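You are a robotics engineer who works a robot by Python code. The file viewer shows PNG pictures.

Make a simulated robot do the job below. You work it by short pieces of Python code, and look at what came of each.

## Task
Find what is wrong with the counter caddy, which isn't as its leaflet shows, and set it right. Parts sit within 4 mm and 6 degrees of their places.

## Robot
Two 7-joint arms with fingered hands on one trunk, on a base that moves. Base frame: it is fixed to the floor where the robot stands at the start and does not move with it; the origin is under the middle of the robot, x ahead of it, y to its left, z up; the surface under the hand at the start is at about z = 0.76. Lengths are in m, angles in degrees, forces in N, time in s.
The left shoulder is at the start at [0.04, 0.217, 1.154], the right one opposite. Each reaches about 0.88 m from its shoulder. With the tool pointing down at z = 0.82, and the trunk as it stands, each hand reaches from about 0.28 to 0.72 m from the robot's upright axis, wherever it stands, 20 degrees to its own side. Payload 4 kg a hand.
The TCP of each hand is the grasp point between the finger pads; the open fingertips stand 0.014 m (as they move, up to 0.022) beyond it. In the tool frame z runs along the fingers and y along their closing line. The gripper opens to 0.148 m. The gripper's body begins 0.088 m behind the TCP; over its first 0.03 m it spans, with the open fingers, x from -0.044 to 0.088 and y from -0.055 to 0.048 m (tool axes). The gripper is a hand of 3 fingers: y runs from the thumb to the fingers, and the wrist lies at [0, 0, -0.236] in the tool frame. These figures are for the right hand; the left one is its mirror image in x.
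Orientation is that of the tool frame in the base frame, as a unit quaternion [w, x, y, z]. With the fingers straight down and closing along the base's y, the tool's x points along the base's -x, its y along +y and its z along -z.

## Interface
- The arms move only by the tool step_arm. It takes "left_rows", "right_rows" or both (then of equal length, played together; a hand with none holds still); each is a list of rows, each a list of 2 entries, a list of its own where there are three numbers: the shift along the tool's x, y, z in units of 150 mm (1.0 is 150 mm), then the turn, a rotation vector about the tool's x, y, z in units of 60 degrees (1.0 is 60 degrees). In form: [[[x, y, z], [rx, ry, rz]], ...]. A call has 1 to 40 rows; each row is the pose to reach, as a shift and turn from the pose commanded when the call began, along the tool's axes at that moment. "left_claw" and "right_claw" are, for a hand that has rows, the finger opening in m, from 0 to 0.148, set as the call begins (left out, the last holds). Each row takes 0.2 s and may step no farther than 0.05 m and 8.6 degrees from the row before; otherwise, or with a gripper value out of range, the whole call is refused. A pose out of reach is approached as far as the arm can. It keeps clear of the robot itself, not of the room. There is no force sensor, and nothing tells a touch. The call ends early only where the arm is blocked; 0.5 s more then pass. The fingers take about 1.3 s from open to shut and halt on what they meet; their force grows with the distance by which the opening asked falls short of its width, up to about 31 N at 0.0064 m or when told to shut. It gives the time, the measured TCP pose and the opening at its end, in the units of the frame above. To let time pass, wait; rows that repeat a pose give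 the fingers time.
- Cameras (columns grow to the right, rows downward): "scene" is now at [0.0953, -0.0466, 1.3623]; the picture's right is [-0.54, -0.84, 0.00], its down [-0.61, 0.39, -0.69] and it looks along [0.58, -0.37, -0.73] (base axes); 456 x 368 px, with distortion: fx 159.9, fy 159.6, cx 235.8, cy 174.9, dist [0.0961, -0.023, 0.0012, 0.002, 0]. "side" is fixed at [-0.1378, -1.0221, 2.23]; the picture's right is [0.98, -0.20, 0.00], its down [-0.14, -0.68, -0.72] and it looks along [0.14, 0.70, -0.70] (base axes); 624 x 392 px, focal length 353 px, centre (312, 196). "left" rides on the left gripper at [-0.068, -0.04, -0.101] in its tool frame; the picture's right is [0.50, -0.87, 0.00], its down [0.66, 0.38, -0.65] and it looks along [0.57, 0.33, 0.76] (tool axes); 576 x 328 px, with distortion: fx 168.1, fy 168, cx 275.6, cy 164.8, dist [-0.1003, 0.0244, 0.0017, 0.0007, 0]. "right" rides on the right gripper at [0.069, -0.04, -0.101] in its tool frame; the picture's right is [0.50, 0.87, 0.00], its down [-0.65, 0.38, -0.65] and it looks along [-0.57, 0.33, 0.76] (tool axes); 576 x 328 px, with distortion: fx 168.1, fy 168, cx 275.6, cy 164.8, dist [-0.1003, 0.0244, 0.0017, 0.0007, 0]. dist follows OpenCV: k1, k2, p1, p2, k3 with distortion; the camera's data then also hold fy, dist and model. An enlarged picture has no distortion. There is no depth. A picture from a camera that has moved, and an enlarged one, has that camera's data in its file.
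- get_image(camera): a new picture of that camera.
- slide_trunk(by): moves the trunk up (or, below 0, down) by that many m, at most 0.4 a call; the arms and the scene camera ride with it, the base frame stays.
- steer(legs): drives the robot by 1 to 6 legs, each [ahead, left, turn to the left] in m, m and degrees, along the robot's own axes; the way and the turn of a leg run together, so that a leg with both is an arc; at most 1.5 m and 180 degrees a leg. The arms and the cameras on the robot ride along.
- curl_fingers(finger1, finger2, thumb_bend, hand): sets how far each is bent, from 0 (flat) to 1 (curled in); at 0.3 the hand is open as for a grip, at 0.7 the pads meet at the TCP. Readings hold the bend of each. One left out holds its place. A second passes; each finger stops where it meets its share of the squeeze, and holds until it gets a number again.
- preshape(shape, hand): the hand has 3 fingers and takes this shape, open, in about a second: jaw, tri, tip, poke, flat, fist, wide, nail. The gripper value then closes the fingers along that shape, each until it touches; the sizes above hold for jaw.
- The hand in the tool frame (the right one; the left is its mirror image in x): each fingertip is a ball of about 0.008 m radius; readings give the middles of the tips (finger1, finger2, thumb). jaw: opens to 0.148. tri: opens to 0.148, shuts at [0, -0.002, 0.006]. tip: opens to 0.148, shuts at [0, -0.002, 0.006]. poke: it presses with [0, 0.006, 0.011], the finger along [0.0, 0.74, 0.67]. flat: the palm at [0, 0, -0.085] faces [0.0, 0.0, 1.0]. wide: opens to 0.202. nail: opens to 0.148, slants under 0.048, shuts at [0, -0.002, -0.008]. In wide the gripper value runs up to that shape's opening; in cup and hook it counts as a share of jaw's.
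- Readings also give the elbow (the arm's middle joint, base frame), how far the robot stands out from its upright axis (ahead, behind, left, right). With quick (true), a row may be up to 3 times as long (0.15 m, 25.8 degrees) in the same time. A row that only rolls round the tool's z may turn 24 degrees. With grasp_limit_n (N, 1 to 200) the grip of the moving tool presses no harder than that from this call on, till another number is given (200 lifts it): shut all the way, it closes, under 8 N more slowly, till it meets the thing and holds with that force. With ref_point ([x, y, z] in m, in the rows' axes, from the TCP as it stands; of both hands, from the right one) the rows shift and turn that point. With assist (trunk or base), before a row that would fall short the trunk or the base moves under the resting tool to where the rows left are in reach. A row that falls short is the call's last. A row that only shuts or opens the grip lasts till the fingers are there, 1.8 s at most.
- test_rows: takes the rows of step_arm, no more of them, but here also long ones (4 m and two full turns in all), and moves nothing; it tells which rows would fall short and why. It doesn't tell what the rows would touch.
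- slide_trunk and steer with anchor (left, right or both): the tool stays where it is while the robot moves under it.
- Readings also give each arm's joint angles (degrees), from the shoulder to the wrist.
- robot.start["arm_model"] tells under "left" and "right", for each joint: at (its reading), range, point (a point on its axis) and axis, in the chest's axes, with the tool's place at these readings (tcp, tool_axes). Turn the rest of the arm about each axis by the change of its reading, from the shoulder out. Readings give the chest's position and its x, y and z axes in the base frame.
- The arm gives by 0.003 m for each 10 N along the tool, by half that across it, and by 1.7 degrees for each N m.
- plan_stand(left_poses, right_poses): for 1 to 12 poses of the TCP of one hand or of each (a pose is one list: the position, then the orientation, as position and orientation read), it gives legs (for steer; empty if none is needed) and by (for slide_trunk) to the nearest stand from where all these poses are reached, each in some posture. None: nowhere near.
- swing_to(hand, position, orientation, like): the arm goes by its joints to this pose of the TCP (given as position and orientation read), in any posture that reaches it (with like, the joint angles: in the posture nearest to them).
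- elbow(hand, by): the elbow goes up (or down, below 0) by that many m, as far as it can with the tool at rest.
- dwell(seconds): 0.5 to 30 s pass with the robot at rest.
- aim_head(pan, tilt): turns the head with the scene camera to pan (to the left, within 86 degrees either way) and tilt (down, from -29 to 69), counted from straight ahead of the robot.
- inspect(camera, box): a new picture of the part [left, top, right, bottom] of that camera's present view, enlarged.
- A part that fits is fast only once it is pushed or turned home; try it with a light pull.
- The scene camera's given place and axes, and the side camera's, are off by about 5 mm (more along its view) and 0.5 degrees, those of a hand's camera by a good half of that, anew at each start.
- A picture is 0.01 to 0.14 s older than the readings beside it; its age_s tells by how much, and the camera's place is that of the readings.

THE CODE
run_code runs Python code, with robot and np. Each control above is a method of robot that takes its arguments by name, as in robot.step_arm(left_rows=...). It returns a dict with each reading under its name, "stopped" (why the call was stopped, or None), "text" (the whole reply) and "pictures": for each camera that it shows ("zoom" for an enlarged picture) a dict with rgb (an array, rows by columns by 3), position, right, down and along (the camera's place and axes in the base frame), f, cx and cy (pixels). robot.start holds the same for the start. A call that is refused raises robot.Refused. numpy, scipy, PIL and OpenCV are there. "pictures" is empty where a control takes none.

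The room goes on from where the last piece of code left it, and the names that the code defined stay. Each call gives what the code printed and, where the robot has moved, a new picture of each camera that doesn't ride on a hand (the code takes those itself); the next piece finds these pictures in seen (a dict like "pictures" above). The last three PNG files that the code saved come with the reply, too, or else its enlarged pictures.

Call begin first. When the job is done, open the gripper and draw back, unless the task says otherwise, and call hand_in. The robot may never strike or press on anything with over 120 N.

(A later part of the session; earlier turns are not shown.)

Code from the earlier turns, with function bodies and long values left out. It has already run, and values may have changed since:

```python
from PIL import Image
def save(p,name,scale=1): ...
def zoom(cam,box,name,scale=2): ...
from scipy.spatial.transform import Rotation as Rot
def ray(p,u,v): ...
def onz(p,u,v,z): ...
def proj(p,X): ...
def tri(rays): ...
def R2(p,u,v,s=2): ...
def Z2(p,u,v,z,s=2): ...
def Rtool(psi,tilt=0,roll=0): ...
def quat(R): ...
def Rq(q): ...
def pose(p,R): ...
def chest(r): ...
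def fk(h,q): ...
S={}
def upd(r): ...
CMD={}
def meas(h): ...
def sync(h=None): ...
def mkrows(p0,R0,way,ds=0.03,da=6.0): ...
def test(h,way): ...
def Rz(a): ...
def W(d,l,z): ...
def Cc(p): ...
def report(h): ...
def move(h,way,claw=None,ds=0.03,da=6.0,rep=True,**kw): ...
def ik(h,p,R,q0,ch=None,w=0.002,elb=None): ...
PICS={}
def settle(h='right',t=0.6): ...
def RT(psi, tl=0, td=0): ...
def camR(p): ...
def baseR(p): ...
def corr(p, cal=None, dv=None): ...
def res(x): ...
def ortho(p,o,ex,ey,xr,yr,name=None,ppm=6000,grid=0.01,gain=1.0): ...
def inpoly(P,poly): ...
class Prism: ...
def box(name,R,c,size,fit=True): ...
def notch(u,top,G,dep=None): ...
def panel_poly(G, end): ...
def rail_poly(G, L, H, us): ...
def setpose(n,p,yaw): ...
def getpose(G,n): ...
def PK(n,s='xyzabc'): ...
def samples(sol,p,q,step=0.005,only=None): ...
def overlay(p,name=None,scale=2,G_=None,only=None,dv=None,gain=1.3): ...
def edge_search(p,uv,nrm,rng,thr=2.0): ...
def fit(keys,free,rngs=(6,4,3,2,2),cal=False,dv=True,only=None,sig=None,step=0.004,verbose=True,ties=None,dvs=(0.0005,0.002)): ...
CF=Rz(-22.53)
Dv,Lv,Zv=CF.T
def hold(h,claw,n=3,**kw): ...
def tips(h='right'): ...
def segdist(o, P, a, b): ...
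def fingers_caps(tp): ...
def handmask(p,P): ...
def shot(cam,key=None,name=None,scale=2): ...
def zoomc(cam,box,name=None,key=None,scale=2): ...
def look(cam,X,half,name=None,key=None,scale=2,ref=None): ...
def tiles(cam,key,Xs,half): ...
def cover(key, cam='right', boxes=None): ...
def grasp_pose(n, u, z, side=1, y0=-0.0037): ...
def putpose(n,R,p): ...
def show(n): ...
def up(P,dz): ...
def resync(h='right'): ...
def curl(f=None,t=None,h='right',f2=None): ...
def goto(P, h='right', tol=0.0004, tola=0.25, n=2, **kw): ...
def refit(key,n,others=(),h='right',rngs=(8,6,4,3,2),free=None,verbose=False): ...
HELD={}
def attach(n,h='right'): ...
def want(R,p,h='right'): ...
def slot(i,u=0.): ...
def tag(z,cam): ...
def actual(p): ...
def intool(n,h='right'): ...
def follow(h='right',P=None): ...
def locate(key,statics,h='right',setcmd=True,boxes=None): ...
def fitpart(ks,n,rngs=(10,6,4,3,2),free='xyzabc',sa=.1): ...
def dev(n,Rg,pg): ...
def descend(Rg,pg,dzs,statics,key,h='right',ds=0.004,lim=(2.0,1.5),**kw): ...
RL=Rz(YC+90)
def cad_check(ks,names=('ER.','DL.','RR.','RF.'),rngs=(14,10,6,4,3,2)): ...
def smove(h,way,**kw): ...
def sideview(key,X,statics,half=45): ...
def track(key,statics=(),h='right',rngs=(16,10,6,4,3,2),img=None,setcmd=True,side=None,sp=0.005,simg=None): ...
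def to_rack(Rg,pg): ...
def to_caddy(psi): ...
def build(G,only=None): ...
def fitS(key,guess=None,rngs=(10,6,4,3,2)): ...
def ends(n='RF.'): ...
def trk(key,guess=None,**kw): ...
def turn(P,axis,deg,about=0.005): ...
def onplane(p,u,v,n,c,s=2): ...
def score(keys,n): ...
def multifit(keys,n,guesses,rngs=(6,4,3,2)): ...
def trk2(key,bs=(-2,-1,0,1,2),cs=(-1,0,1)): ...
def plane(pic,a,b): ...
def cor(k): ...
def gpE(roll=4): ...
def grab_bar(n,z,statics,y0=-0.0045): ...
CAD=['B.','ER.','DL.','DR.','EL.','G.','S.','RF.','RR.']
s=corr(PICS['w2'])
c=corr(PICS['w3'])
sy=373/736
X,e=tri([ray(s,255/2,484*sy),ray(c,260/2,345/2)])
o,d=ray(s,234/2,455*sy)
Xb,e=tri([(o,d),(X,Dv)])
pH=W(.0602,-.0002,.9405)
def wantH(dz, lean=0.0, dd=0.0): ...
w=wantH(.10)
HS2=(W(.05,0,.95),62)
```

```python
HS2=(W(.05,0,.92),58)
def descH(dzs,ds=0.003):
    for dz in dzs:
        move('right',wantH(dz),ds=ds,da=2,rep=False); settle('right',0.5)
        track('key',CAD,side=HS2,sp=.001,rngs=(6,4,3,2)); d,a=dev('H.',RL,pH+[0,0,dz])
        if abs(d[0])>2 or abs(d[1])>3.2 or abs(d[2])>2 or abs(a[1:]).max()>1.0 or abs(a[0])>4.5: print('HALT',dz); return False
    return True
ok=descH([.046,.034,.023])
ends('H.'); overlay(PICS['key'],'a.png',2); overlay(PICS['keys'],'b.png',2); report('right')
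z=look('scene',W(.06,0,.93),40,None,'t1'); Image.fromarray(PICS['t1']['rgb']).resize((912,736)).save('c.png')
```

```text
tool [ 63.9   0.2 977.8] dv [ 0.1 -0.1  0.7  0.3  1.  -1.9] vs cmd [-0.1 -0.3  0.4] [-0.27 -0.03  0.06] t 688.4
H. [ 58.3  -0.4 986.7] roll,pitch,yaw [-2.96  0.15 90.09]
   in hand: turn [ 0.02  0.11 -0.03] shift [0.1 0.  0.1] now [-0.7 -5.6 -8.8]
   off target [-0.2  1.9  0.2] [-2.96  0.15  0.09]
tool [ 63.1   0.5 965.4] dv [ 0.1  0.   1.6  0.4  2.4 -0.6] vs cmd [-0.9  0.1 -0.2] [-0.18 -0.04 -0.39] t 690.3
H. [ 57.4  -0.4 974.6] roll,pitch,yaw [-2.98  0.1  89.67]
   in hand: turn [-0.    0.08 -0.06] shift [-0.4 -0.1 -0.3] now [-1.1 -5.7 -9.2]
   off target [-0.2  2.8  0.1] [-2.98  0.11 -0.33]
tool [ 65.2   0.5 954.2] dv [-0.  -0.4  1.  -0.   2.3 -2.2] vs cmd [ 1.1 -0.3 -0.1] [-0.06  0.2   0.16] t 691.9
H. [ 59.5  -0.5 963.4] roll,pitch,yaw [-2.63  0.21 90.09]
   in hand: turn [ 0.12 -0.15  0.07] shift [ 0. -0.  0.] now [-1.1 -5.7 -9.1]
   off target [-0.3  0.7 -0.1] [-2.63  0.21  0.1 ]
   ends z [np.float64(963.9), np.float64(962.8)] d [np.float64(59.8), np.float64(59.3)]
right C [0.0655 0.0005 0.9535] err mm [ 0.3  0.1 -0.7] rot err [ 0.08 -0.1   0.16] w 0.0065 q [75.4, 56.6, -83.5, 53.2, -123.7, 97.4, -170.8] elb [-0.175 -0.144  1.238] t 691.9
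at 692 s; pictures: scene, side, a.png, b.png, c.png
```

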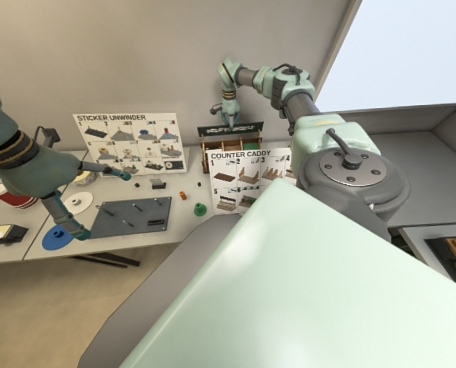

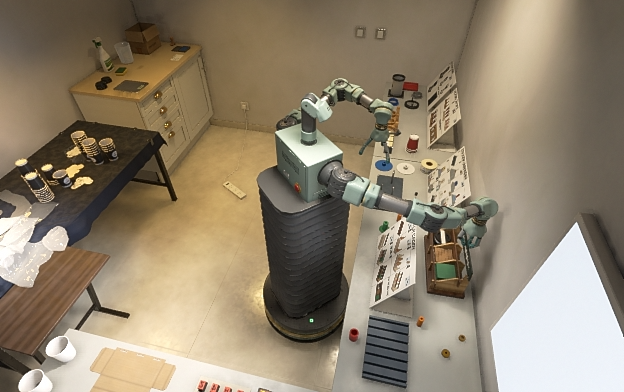

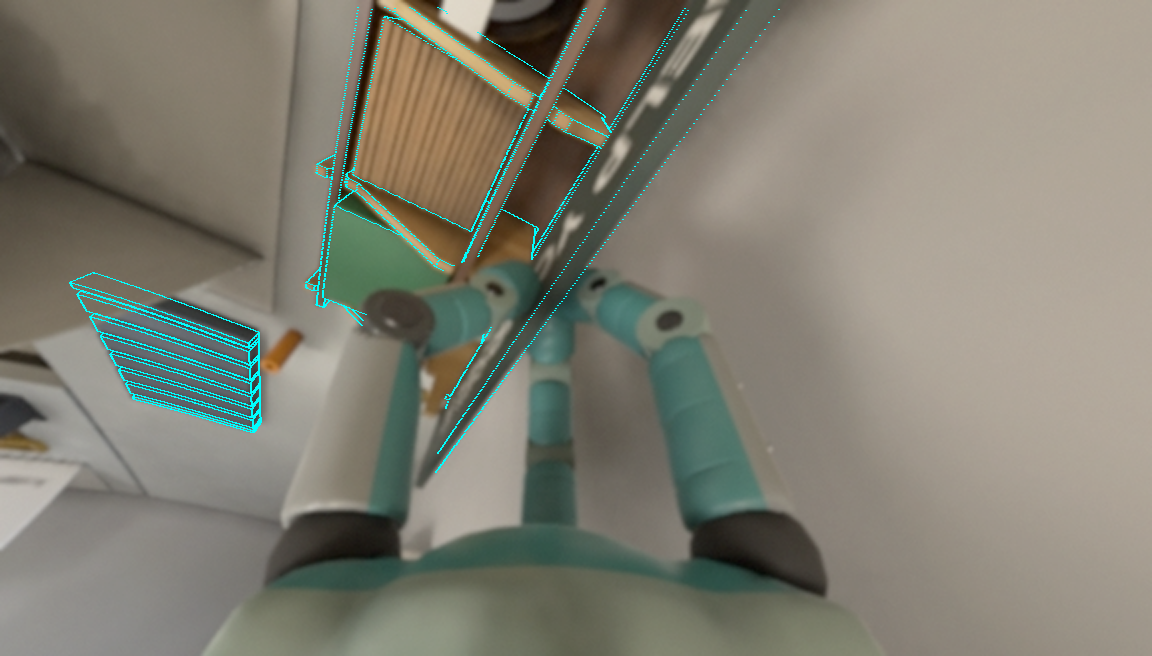

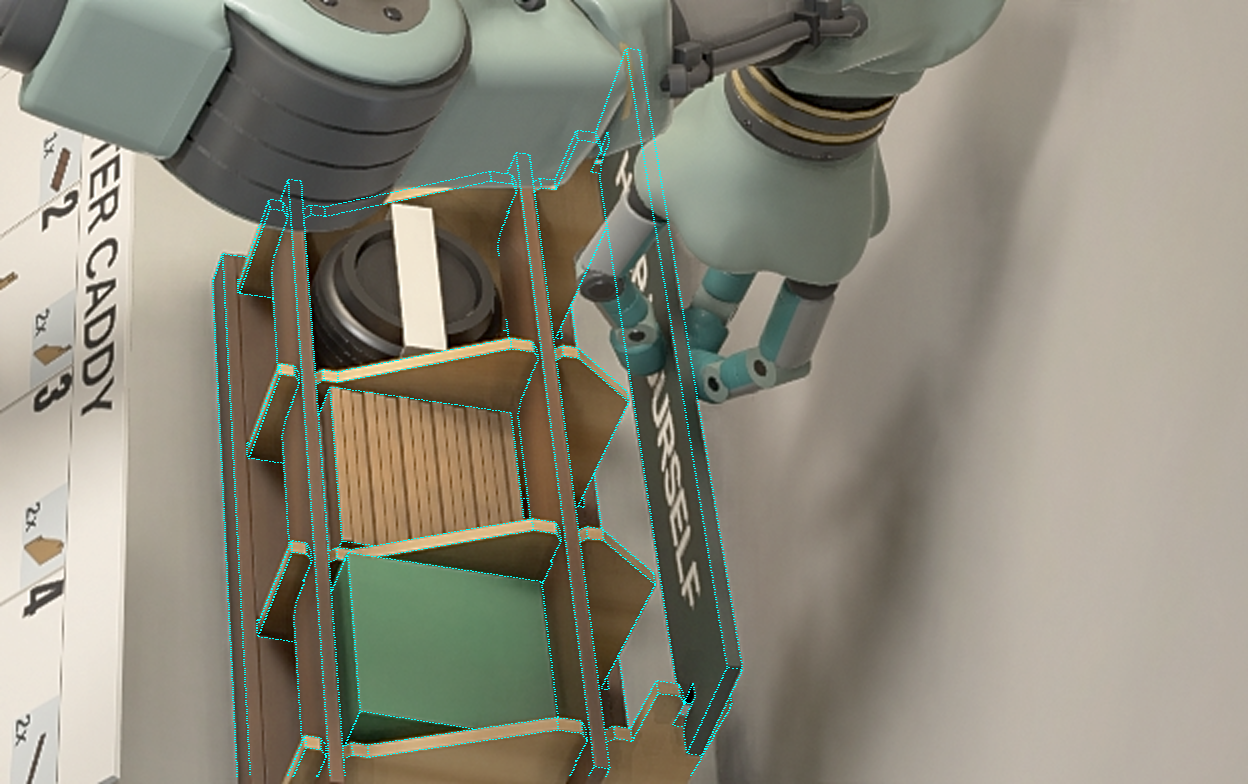

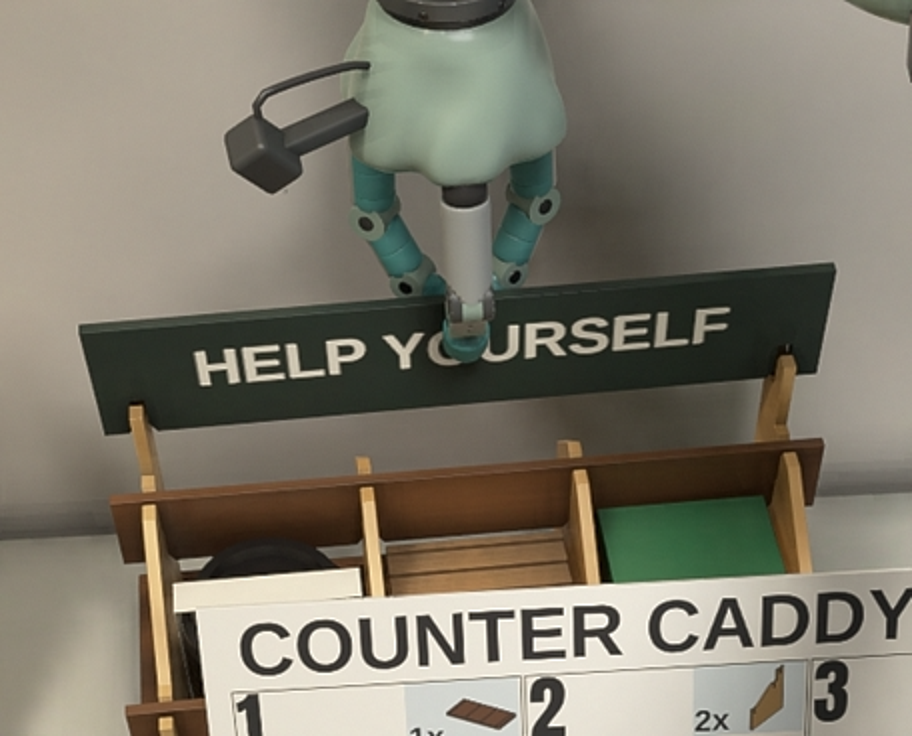

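```python
ok=descH([.013,.005,.0005],ds=0.002)
ends('H.'); overlay(PICS['key'],'a.png',2); overlay(PICS['keys'],'b.png',2); report('right'); tips('right')
z=look('scene',W(.06,0,.93),40,None,'t1'); Image.fromarray(PICS['t1']['rgb']).resize((912,736)).save('c.png')
```

```text
tool [ 64.    0.9 944.9] dv [-0.7 -0.2  0.9  0.3  2.2 -1.1] vs cmd [-0.2  0.2  0.6] [0.33 0.09 0.05] t 693.8
H. [ 58.5   0.1 953.5] roll,pitch,yaw [-2.58  0.26 89.92]
   in hand: turn [ 0.16 -0.58  0.13] shift [0.1 0.2 0.5] now [-1.  -5.5 -8.6]
   off target [0.3 1.7 0. ] [-2.58  0.26 -0.07]
tool [ 64.    0.9 937.2] dv [ 0.  -0.3  0.8  1.2  1.9 -1.1] vs cmd [-0.1  0.1  0.3] [-0.3   0.1  -0.06] t 695.5
H. [ 58.4   0.  946. ] roll,pitch,yaw [-2.99  0.07 90.02]
   in hand: turn [-0.42  0.24 -0.07] shift [ 0.  -0.1 -0.2] now [-0.9 -5.6 -8.8]
   off target [0.2 1.8 0.5] [-2.99  0.07  0.03]
tool [ 64.4   0.9 933.1] dv [-0.1 -0.2  1.1  1.8  2.  -1.5] vs cmd [0.5 0.2 1. ] [ 0.37 -0.28  0.01] t 696.7
H. [ 59.1  -0.2 942.1] roll,pitch,yaw [-2.3  -0.06 89.99]
   in hand: turn [ 1.07 -0.31  0.01] shift [-0.2  0.3 -0.2] now [-1.1 -5.3 -9. ]
   off target [-0.   1.1  1.1] [-2.3  -0.06 -0.01]
   ends z [np.float64(941.9), np.float64(942.3)] d [np.float64(59.1), np.float64(59.1)]
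right C [0.0653 0.0015 0.9323] err mm [ 0.9  0.6 -0.8] rot err [-0.09 -0.13  0.1 ] w 0.0066 q [72.4, 56.3, -82.1, 52.4, -122.2, 93.6, -169.7] elb [-0.177 -0.148  1.229] t 696.7
0.0066 [0.71, 0.71, 0.67] [[0.0049, 0.0043, 0.0052], [-0.0059, 0.0039, 0.0043], [0.0005, -0.0119, 0.006]]
at 697 s; pictures: scene, side, a.png, b.png, c.png
```

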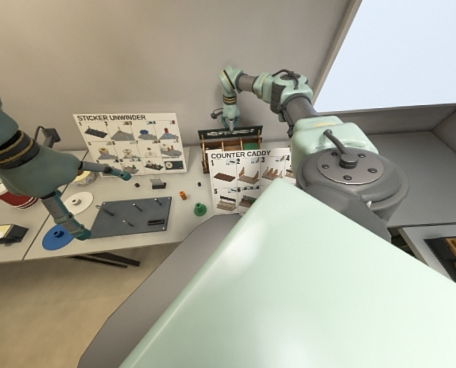

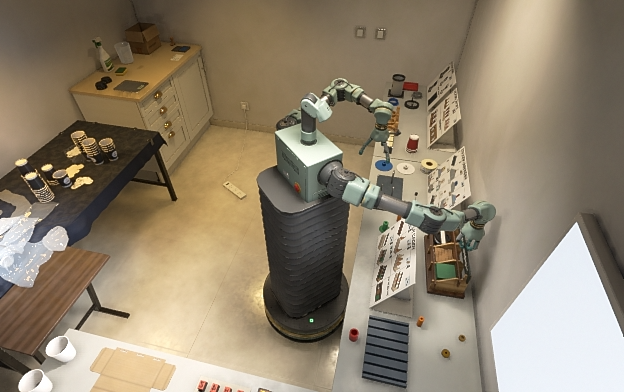

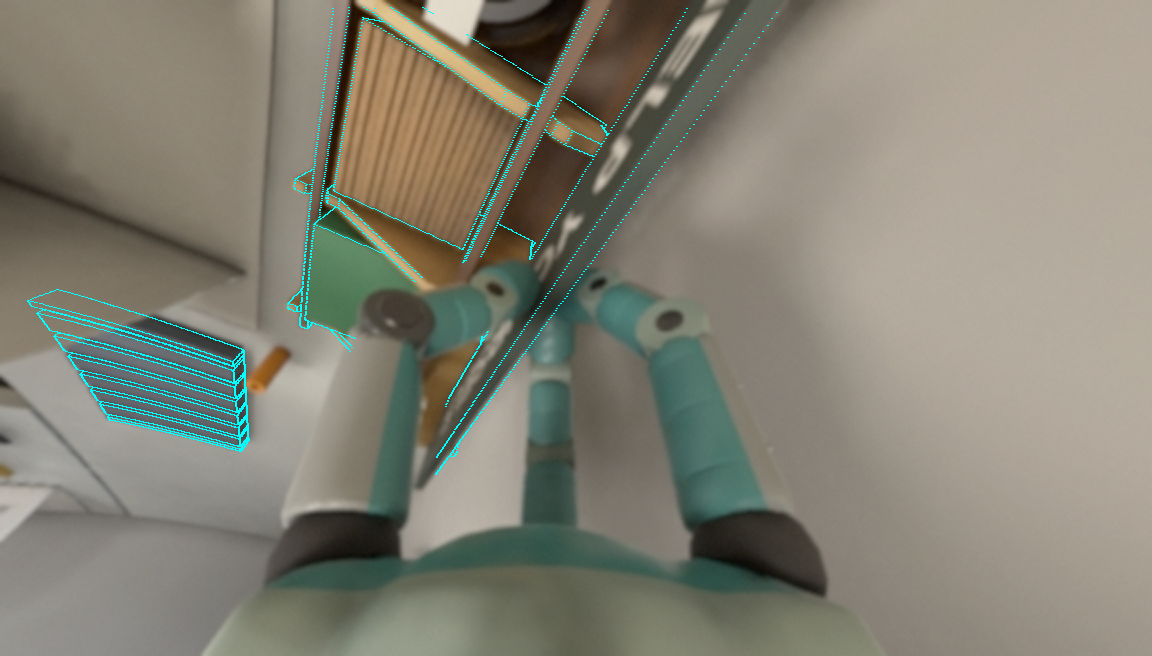

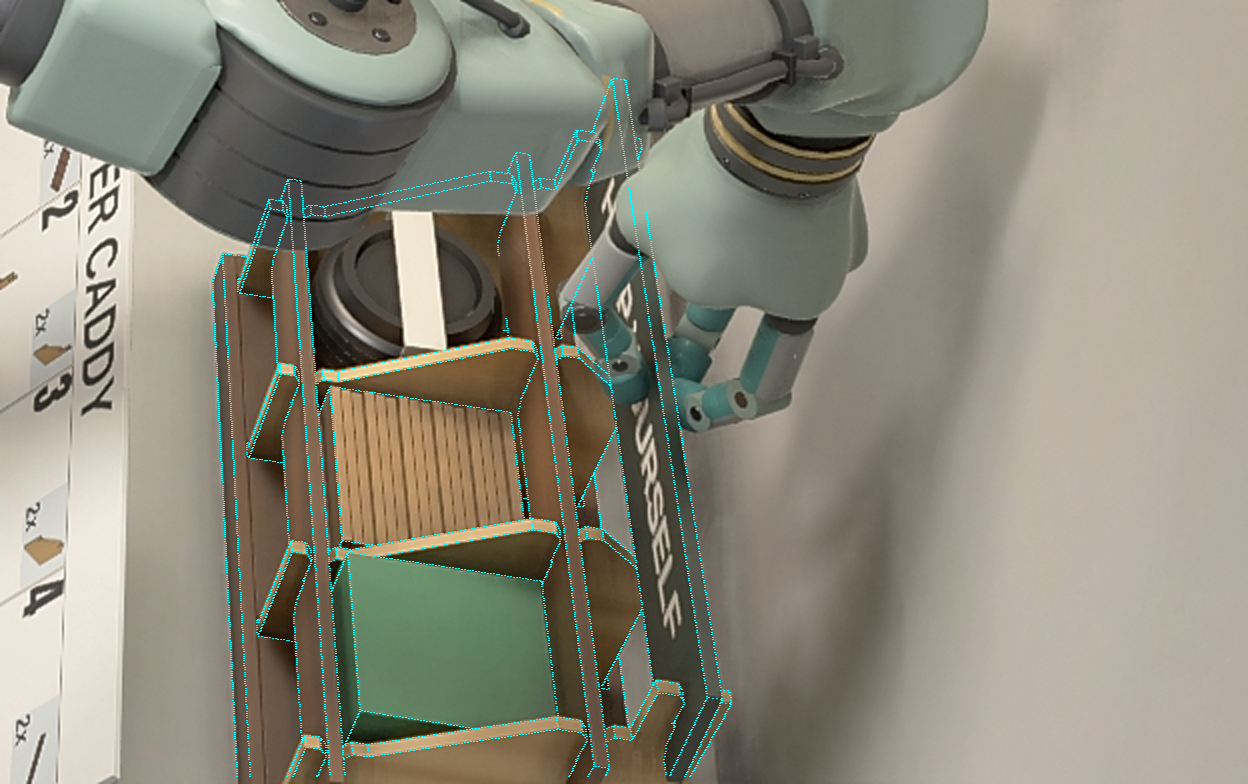

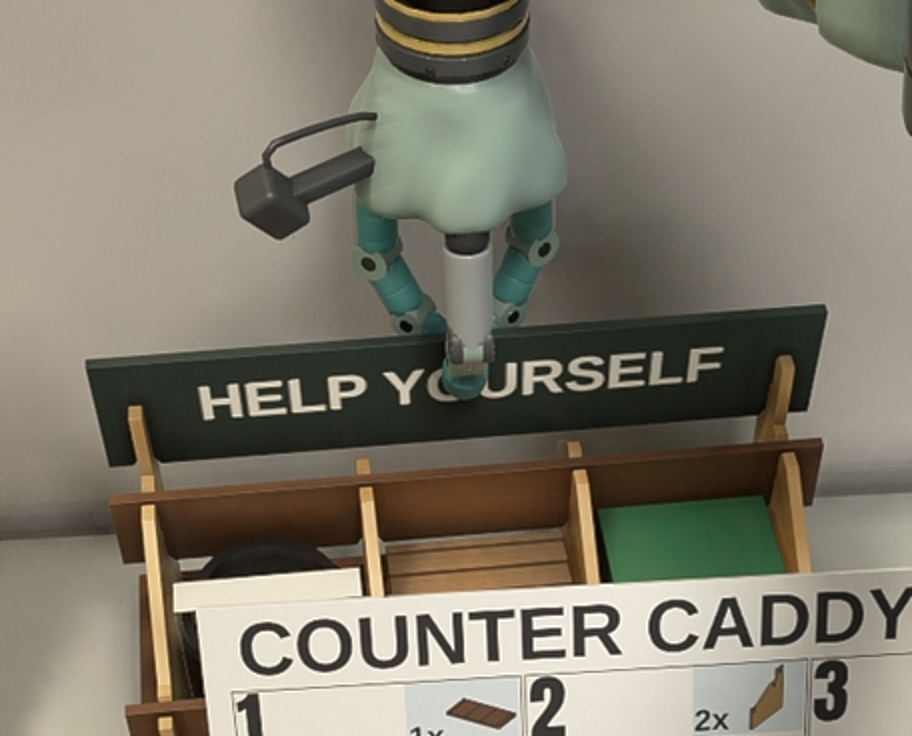

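```python
p,R=CMD['right']; move('right',(p+[0,0,-.0015]+.0004*Dv,R),ds=0.001,rep=False); settle()
track('key',CAD,side=HS2,sp=.001,rngs=(4,3,2))
hold('right',0.02,n=3); HELD.pop('right'); settle('right',1.0)
ks=locate('key',CAD); sv=sideview('keys',HS2[0],CAD,58); fitpart(ks+[sv],'H.',rngs=(4,3,2)); ends('H.')
p,R=CMD['right']; smove('right',(p+[0,0,.04],R),ds=0.006); 
smove('right',[(W(.03,0,1.03),Rtool(244)),(W(-.01,-.03,1.10),Rtool(232)),(W(-.12,-.22,1.11),Rtool(195)),(W(-.23,-.46,1.10),Rtool(156))],ds=0.025,da=5); settle()
sv=sideview('kc',W(0,0,.87),['B.','G.','S.'],58)
cad_check([sv],names=('RF.','RR.','H.'),rngs=(4,3,2)); ends('RF.'); ends('RR.'); ends('H.'); overlay(PICS['kc'],'a.png',2)
Image.fromarray(PICS['kc']['rgb']).resize((1248,784)).save('b.png')
z=look('scene',W(0,0,.9),45,None,'t1'); Image.fromarray(PICS['t1']['rgb']).resize((912,736)).save('c.png')
```

```text
tool [ 64.6   0.8 932.9] dv [-0.1 -0.1  1.   1.9  2.  -1.4] vs cmd [-0.3 -0.   1.3] [ 0.02 -0.01  0.  ] t 697.9
H. [ 59.4  -0.2 942. ] roll,pitch,yaw [-1.94 -0.05 90.  ]
   in hand: turn [ 0.37 -0.03 -0.01] shift [ 0.1  0.1 -0.2] now [-1.  -5.2 -9.1]
tool [ 64.7   0.6 930.1] dv [ 0.2  0.1  0.4  1.6  1.3 -1.7] vs cmd [ 0.1 -0.3 -2.8] [ 0.   -0.02 -0.01] t 700.7
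H. [ 60.9  -0.4 942.4] roll,pitch,yaw [ 0.26 -0.31 90.04]
   ends z [np.float64(941.6), np.float64(943.2)] d [np.float64(61.0), np.float64(60.7)]
right C [0.0639 0.0005 0.9705] err mm [-0.8 -0.   0.4] rot err [-0.11 -0.1   0.11] w 0.0195 q [77.0, 58.3, -83.8, 55.9, -123.6, 98.3, -170.1] elb [-0.174 -0.154  1.249] t 702.7
right C [-0.2304 -0.4591  1.1011] err mm [-0.4  0.9  1.1] rot err [-0.04  0.23  0.1 ] w 0.0195 q [91.0, 133.8, -79.4, 95.0, -134.6, 126.6, -129.8] elb [-0.506 -0.445  1.284] t 708.7
RF. [-62.2   0.4 845.8] roll,pitch,yaw [-0.11  0.71 90.12]
RR. [ 32.1   0.3 884.5] roll,pitch,yaw [-0.14  0.02 90.11]
H. [ 60.2  -0.7 943. ] roll,pitch,yaw [ 0.24  0.01 90.13]
   ends z [np.float64(847.7), np.float64(844.0)] d [np.float64(-61.9), np.float64(-62.6)]
   ends z [np.float64(884.6), np.float64(884.5)] d [np.float64(32.4), np.float64(31.8)]
   ends z [np.float64(943.1), np.float64(943.0)] d [np.float64(60.6), np.float64(59.9)]
at 709 s; pictures: scene, side, a.png, b.png, c.png
```

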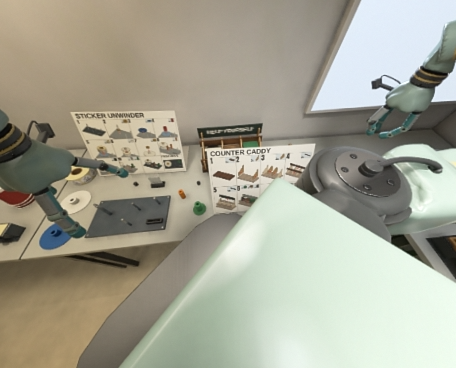

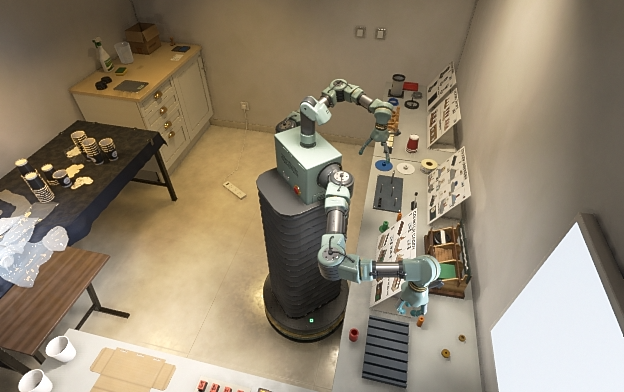

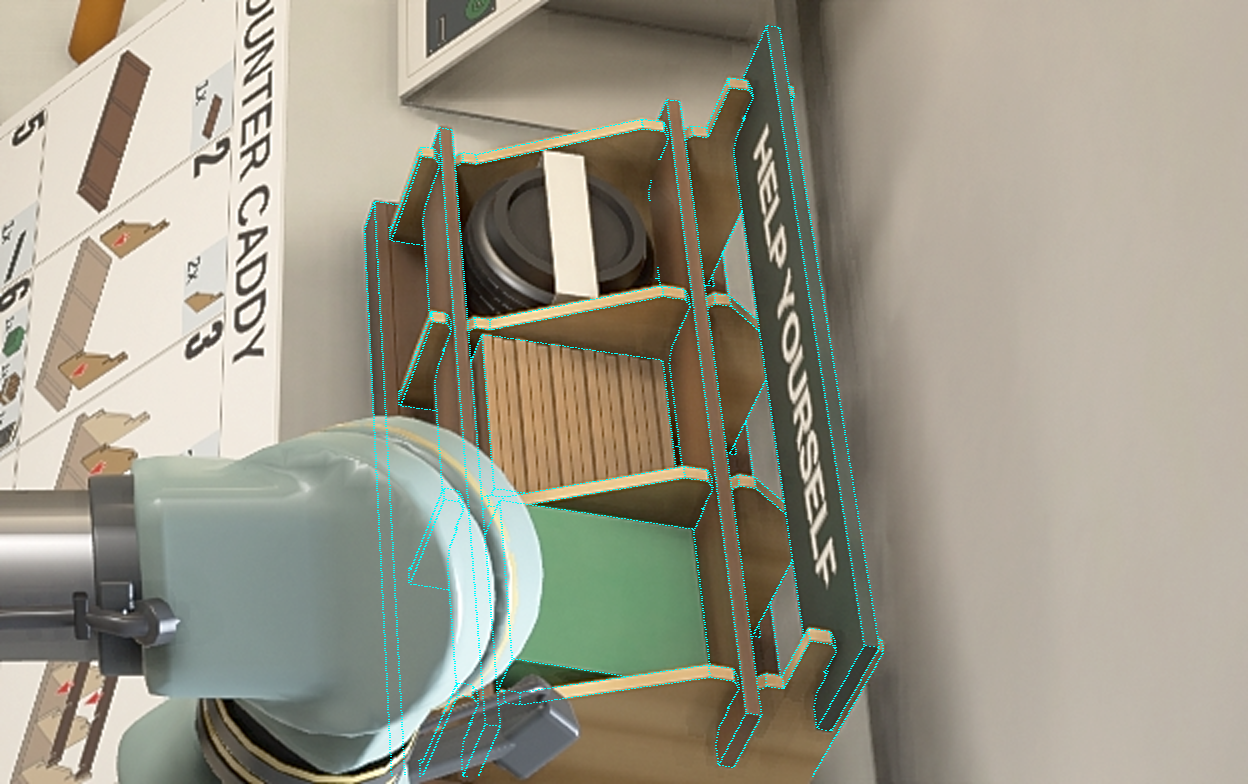

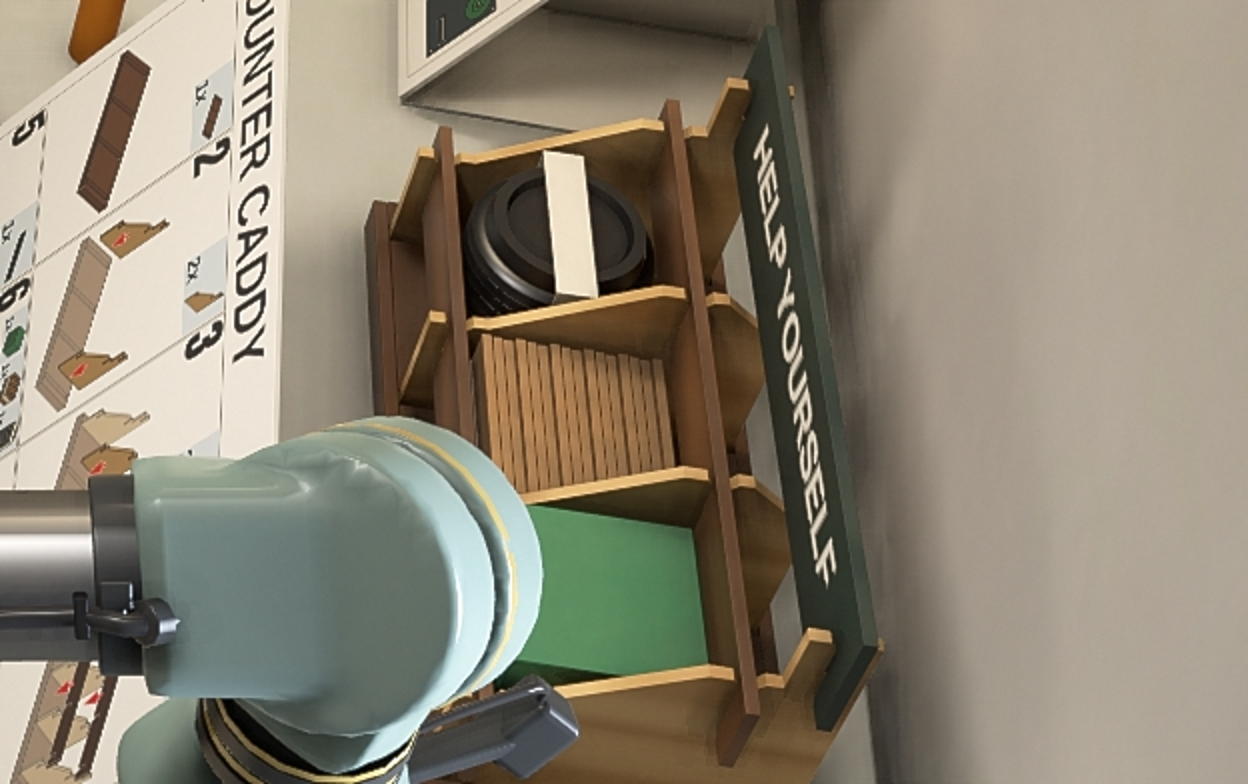

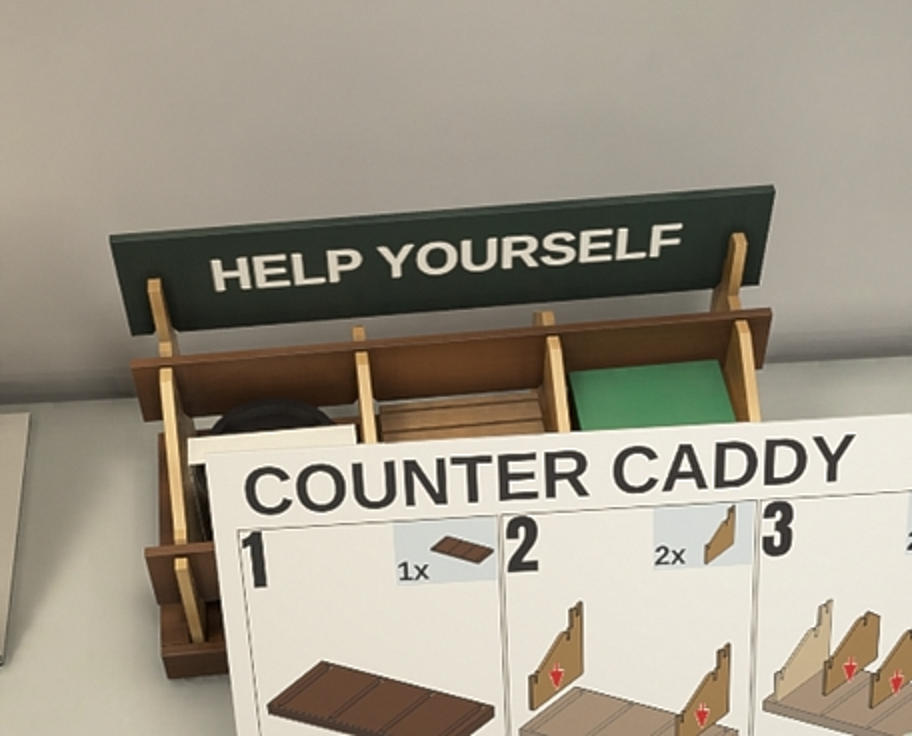

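```python
putpose('RF.',RL,W(-.0625,-.0003,.8452))
smove('right',[(W(-.2,-.44,1.12),Rtool(100))],ds=0.025,da=7)
smove('right',[(W(-.1,-.25,1.13),Rtool(60)),(W(.0,-.03,1.10),Rtool(30))],ds=0.025,da=6); settle()
ks=locate('key',['B.','G.','S.','DL.','ER.'])
ALL=['EL.','DL.','DR.','ER.','RF.','RR.','H.']
overlay(PICS['key'],'a.png',2)
Image.fromarray(PICS['key']['rgb']).resize((1152,656)).save('b.png')
report('right')
```

```text
right C [-0.2007 -0.4377  1.1203] err mm [-0.7  2.3  0.3] rot err [-0.18  0.18  0.14] w 0.0195 q [93.4, 128.1, -75.7, 93.2, -142.8, 136.6, -76.9] elb [-0.469 -0.442  1.277] t 711.3
right C [-0.0003 -0.0288  1.1004] err mm [-0.3  1.2  0.4] rot err [-0.46  0.22  0.02] w 0.0195 q [96.2, 71.3, -86.7, 81.7, -132.7, 123.8, 47.4] elb [-0.196 -0.23   1.293] t 715.6
tool [  -1.8  -29.1 1099.9] dv [-0.5  0.3 -0.   0.6  0.2 -1.1] vs cmd [-1.8  0.9 -0.1] [-0.35  0.19  0.07] t 716.2
right C [-0.0006 -0.0291  1.1003] err mm [ 1.2 -0.   0.4] rot err [-0.04 -0.06  0.06] w 0.0195 q [96.2, 71.3, -86.6, 81.8, -132.7, 123.7, 47.5] elb [-0.198 -0.229  1.294] t 716.2
at 716 s; pictures: scene, side, a.png, b.png
```

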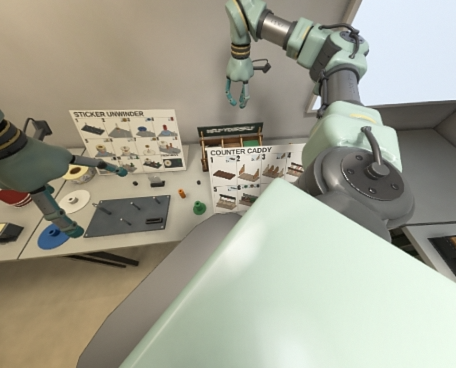

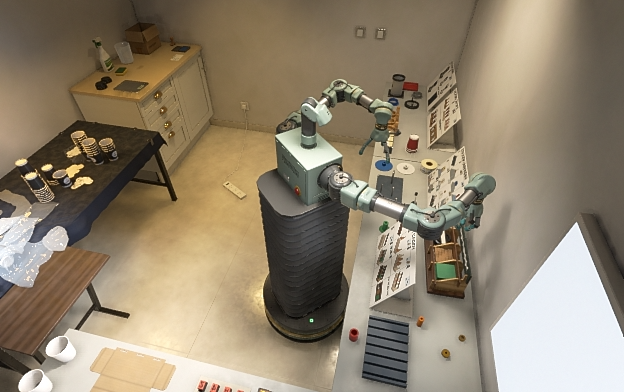

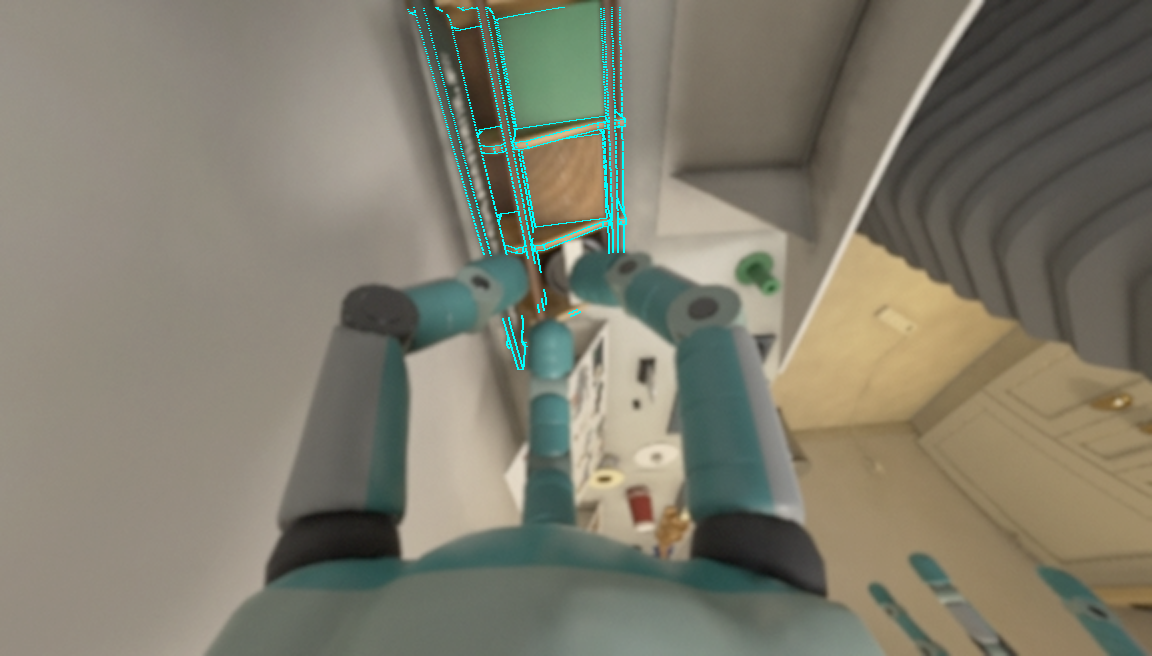

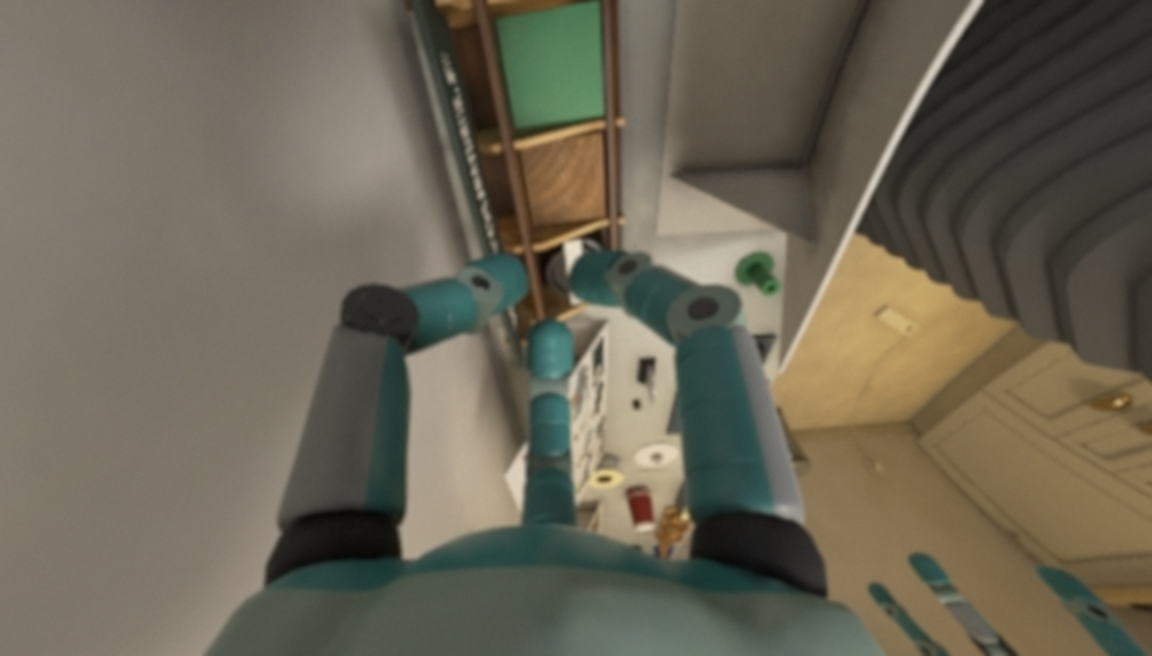

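```python
kA=cover('vA','right'); fit(kA,[],rngs=(5,3,2),dv=True,only=['B.','G.','S.'],verbose=False,dvs=(0.0005,0.0015))
smove('right',[(W(-.02,0,1.08),Rtool(-10)),(W(-.03,0.0,1.06),Rtool(-52))],ds=0.02,da=7,claw=0.10); settle('right',1.0)
kB=cover('vB','right'); fit(kB,[],rngs=(5,3,2),dv=True,only=['B.','G.','S.'],verbose=False,dvs=(0.0005,0.0015)); PICS['vB']['dv']=PICS[kB[0]]['dv']
overlay(PICS['vB'],'a.png',2)
z=look('right',W(0,0,.86),130,None,'t1'); Image.fromarray(PICS['t1']['rgb']).resize((1152,656)).rotate(180).save('b.png')
print(report('right'))
```

```text
right C [-0.03   -0.0006  1.0589] err mm [ 0.  -0.6 -1.1] rot err [ 0.1  -0.24 -0.21] w 0.0987 q [78.8, 70.8, -70.5, 90.5, -136.3, 122.1, 138.9] elb [-0.193 -0.23   1.257] t 719.1
right C [-0.03   -0.0007  1.059 ] err mm [-0.  -0.7 -1. ] rot err [-0.02 -0.34 -0.21] w 0.0987 q [78.8, 70.8, -70.5, 90.5, -136.2, 122.1, 138.8] elb [-0.193 -0.23   1.257] t 720.1
None
at 720 s; pictures: scene, side, a.png, b.png
```

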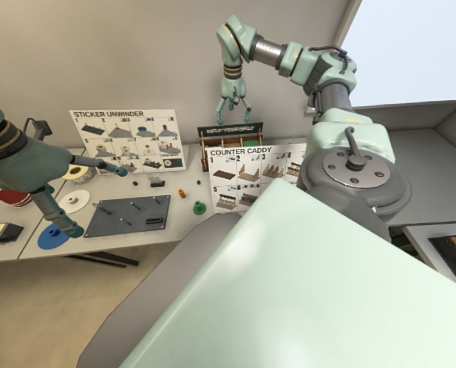

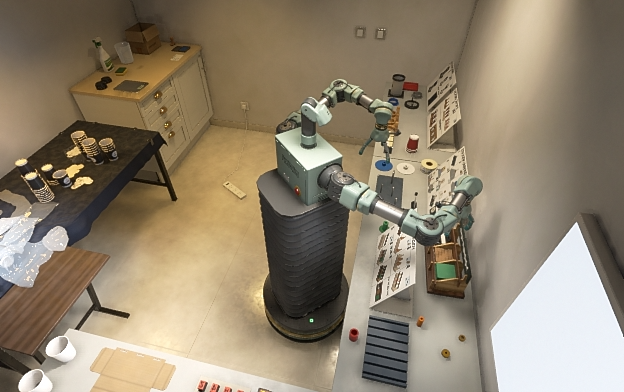

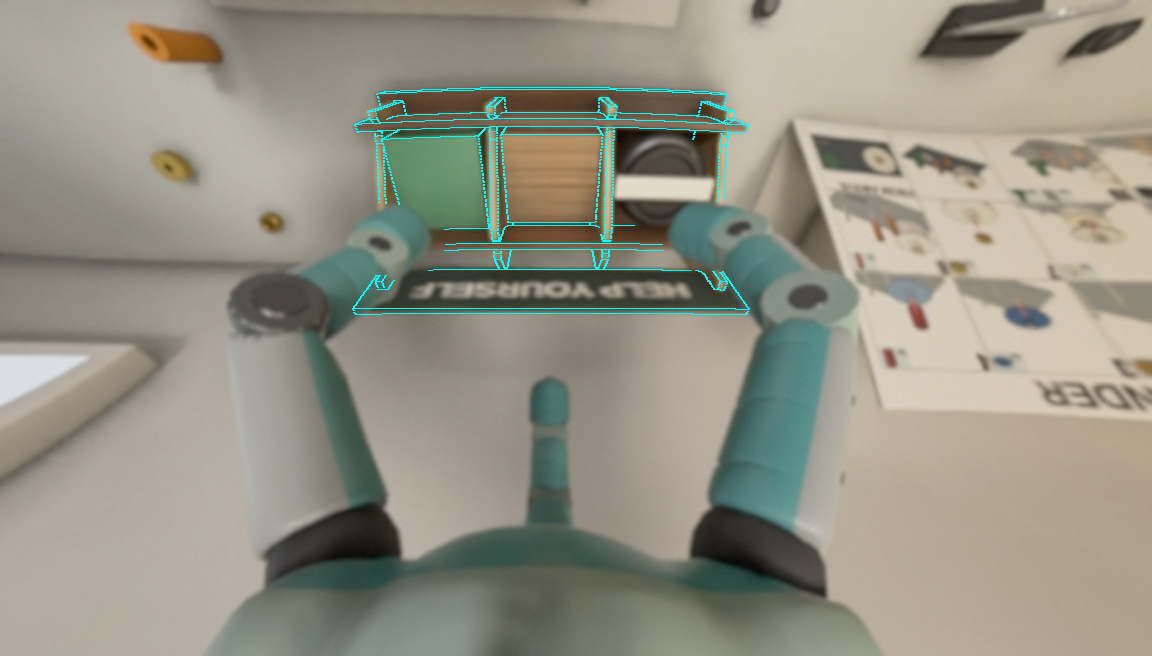

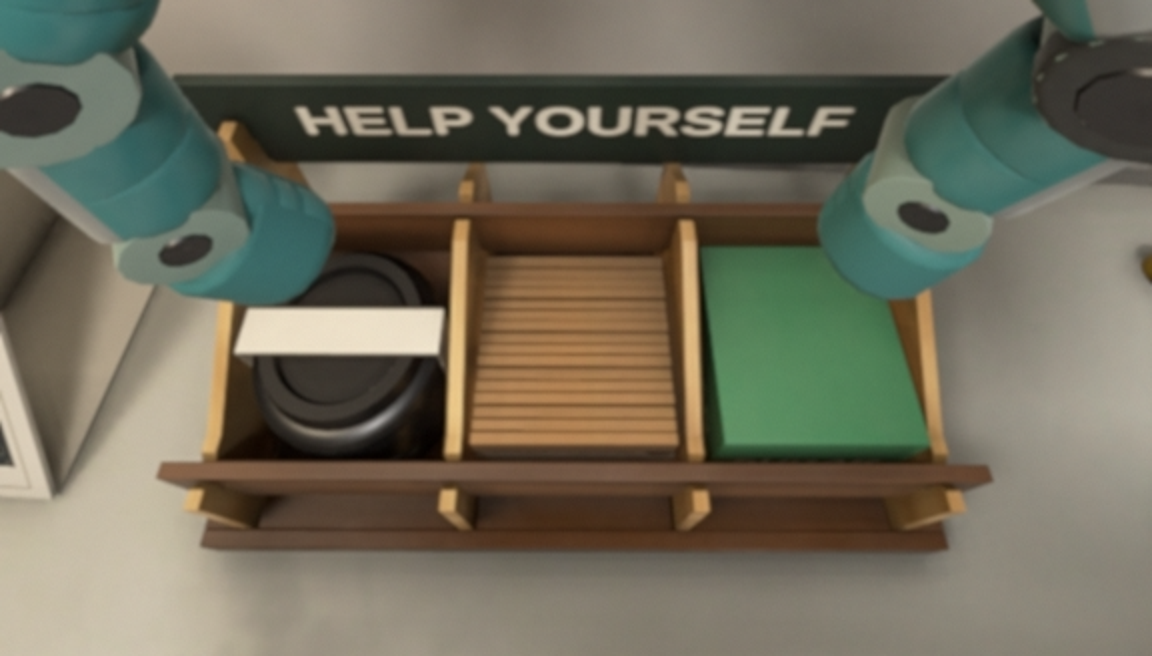

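```python
smove('right',[(W(-.04,-.02,1.12),Rtool(-35)),(W(-.13,-.25,1.13),Rtool(-10)),(W(-.28,-.52,1.10),Rtool(20)),(W(-.36,-.56,1.02),Rtool(20))],ds=0.025,da=6); settle('right',1.0)
hold('right',0.14,n=3); settle('right',1.0)
sv=sideview('kc',W(0,0,.87),['B.','G.','S.'],58)
for n in ALL: fitpart(kA+kB+[sv],n,rngs=(4,3,2))
fit(kA+kB+[sv],PK('S.','xyc')+PK('G.','xyc'),rngs=(4,3,2),dv=False,only=['S.','G.'],verbose=False); show('S.'); show('G.')
Image.fromarray(PICS['kc']['rgb']).resize((1248,784)).save('a.png')
z=look('side',W(-.28,-.1,.88),75,None,'t1'); Image.fromarray(PICS['t1']['rgb']).resize((1248,784)).rotate(90,expand=True).save('b.png')
z=look('right',W(-.29,-.18,.85),70,None,'t2'); Image.fromarray(PICS['t2']['rgb']).resize((1152,656)).rotate(180).save('c.png')
```

```text
right C [-0.3595 -0.5599  1.016 ] err mm [ 0.5  0.1 -4. ] rot err [ 0.44 -0.26 -0.08] w 0.0987 q [68.4, 146.6, -108.6, 87.6, -87.6, 72.4, 2.1] elb [-0.58  -0.432  1.374] t 728.0
EL. [ -1.5 148.1 846.5] roll,pitch,yaw [-0.85  0.41 -0.3 ]
DL. [ -1.   49.5 845.9] roll,pitch,yaw [ 0.1  -0.08 -0.07]
DR. [ -0.9 -50.1 845.9] roll,pitch,yaw [ 0.09  0.06 -0.1 ]
ER. [  -0.6 -149.8  845.6] roll,pitch,yaw [0.13 0.44 0.08]
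RF. [-62.3   0.7 843.7] roll,pitch,yaw [-0.08  0.14 89.95]
RR. [ 32.5   0.4 883.7] roll,pitch,yaw [-0.37  0.15 90.03]
H. [ 61.2   0.5 941.1] roll,pitch,yaw [ 0.22  0.03 90.07]
S. [-13.4  -0.3 845.7] roll,pitch,yaw [0.  0.  0.1]
G. [ -15.  -100.   859.8] roll,pitch,yaw [0.   0.   0.07]
at 732 s; pictures: scene, side, a.png, b.png, c.png
```

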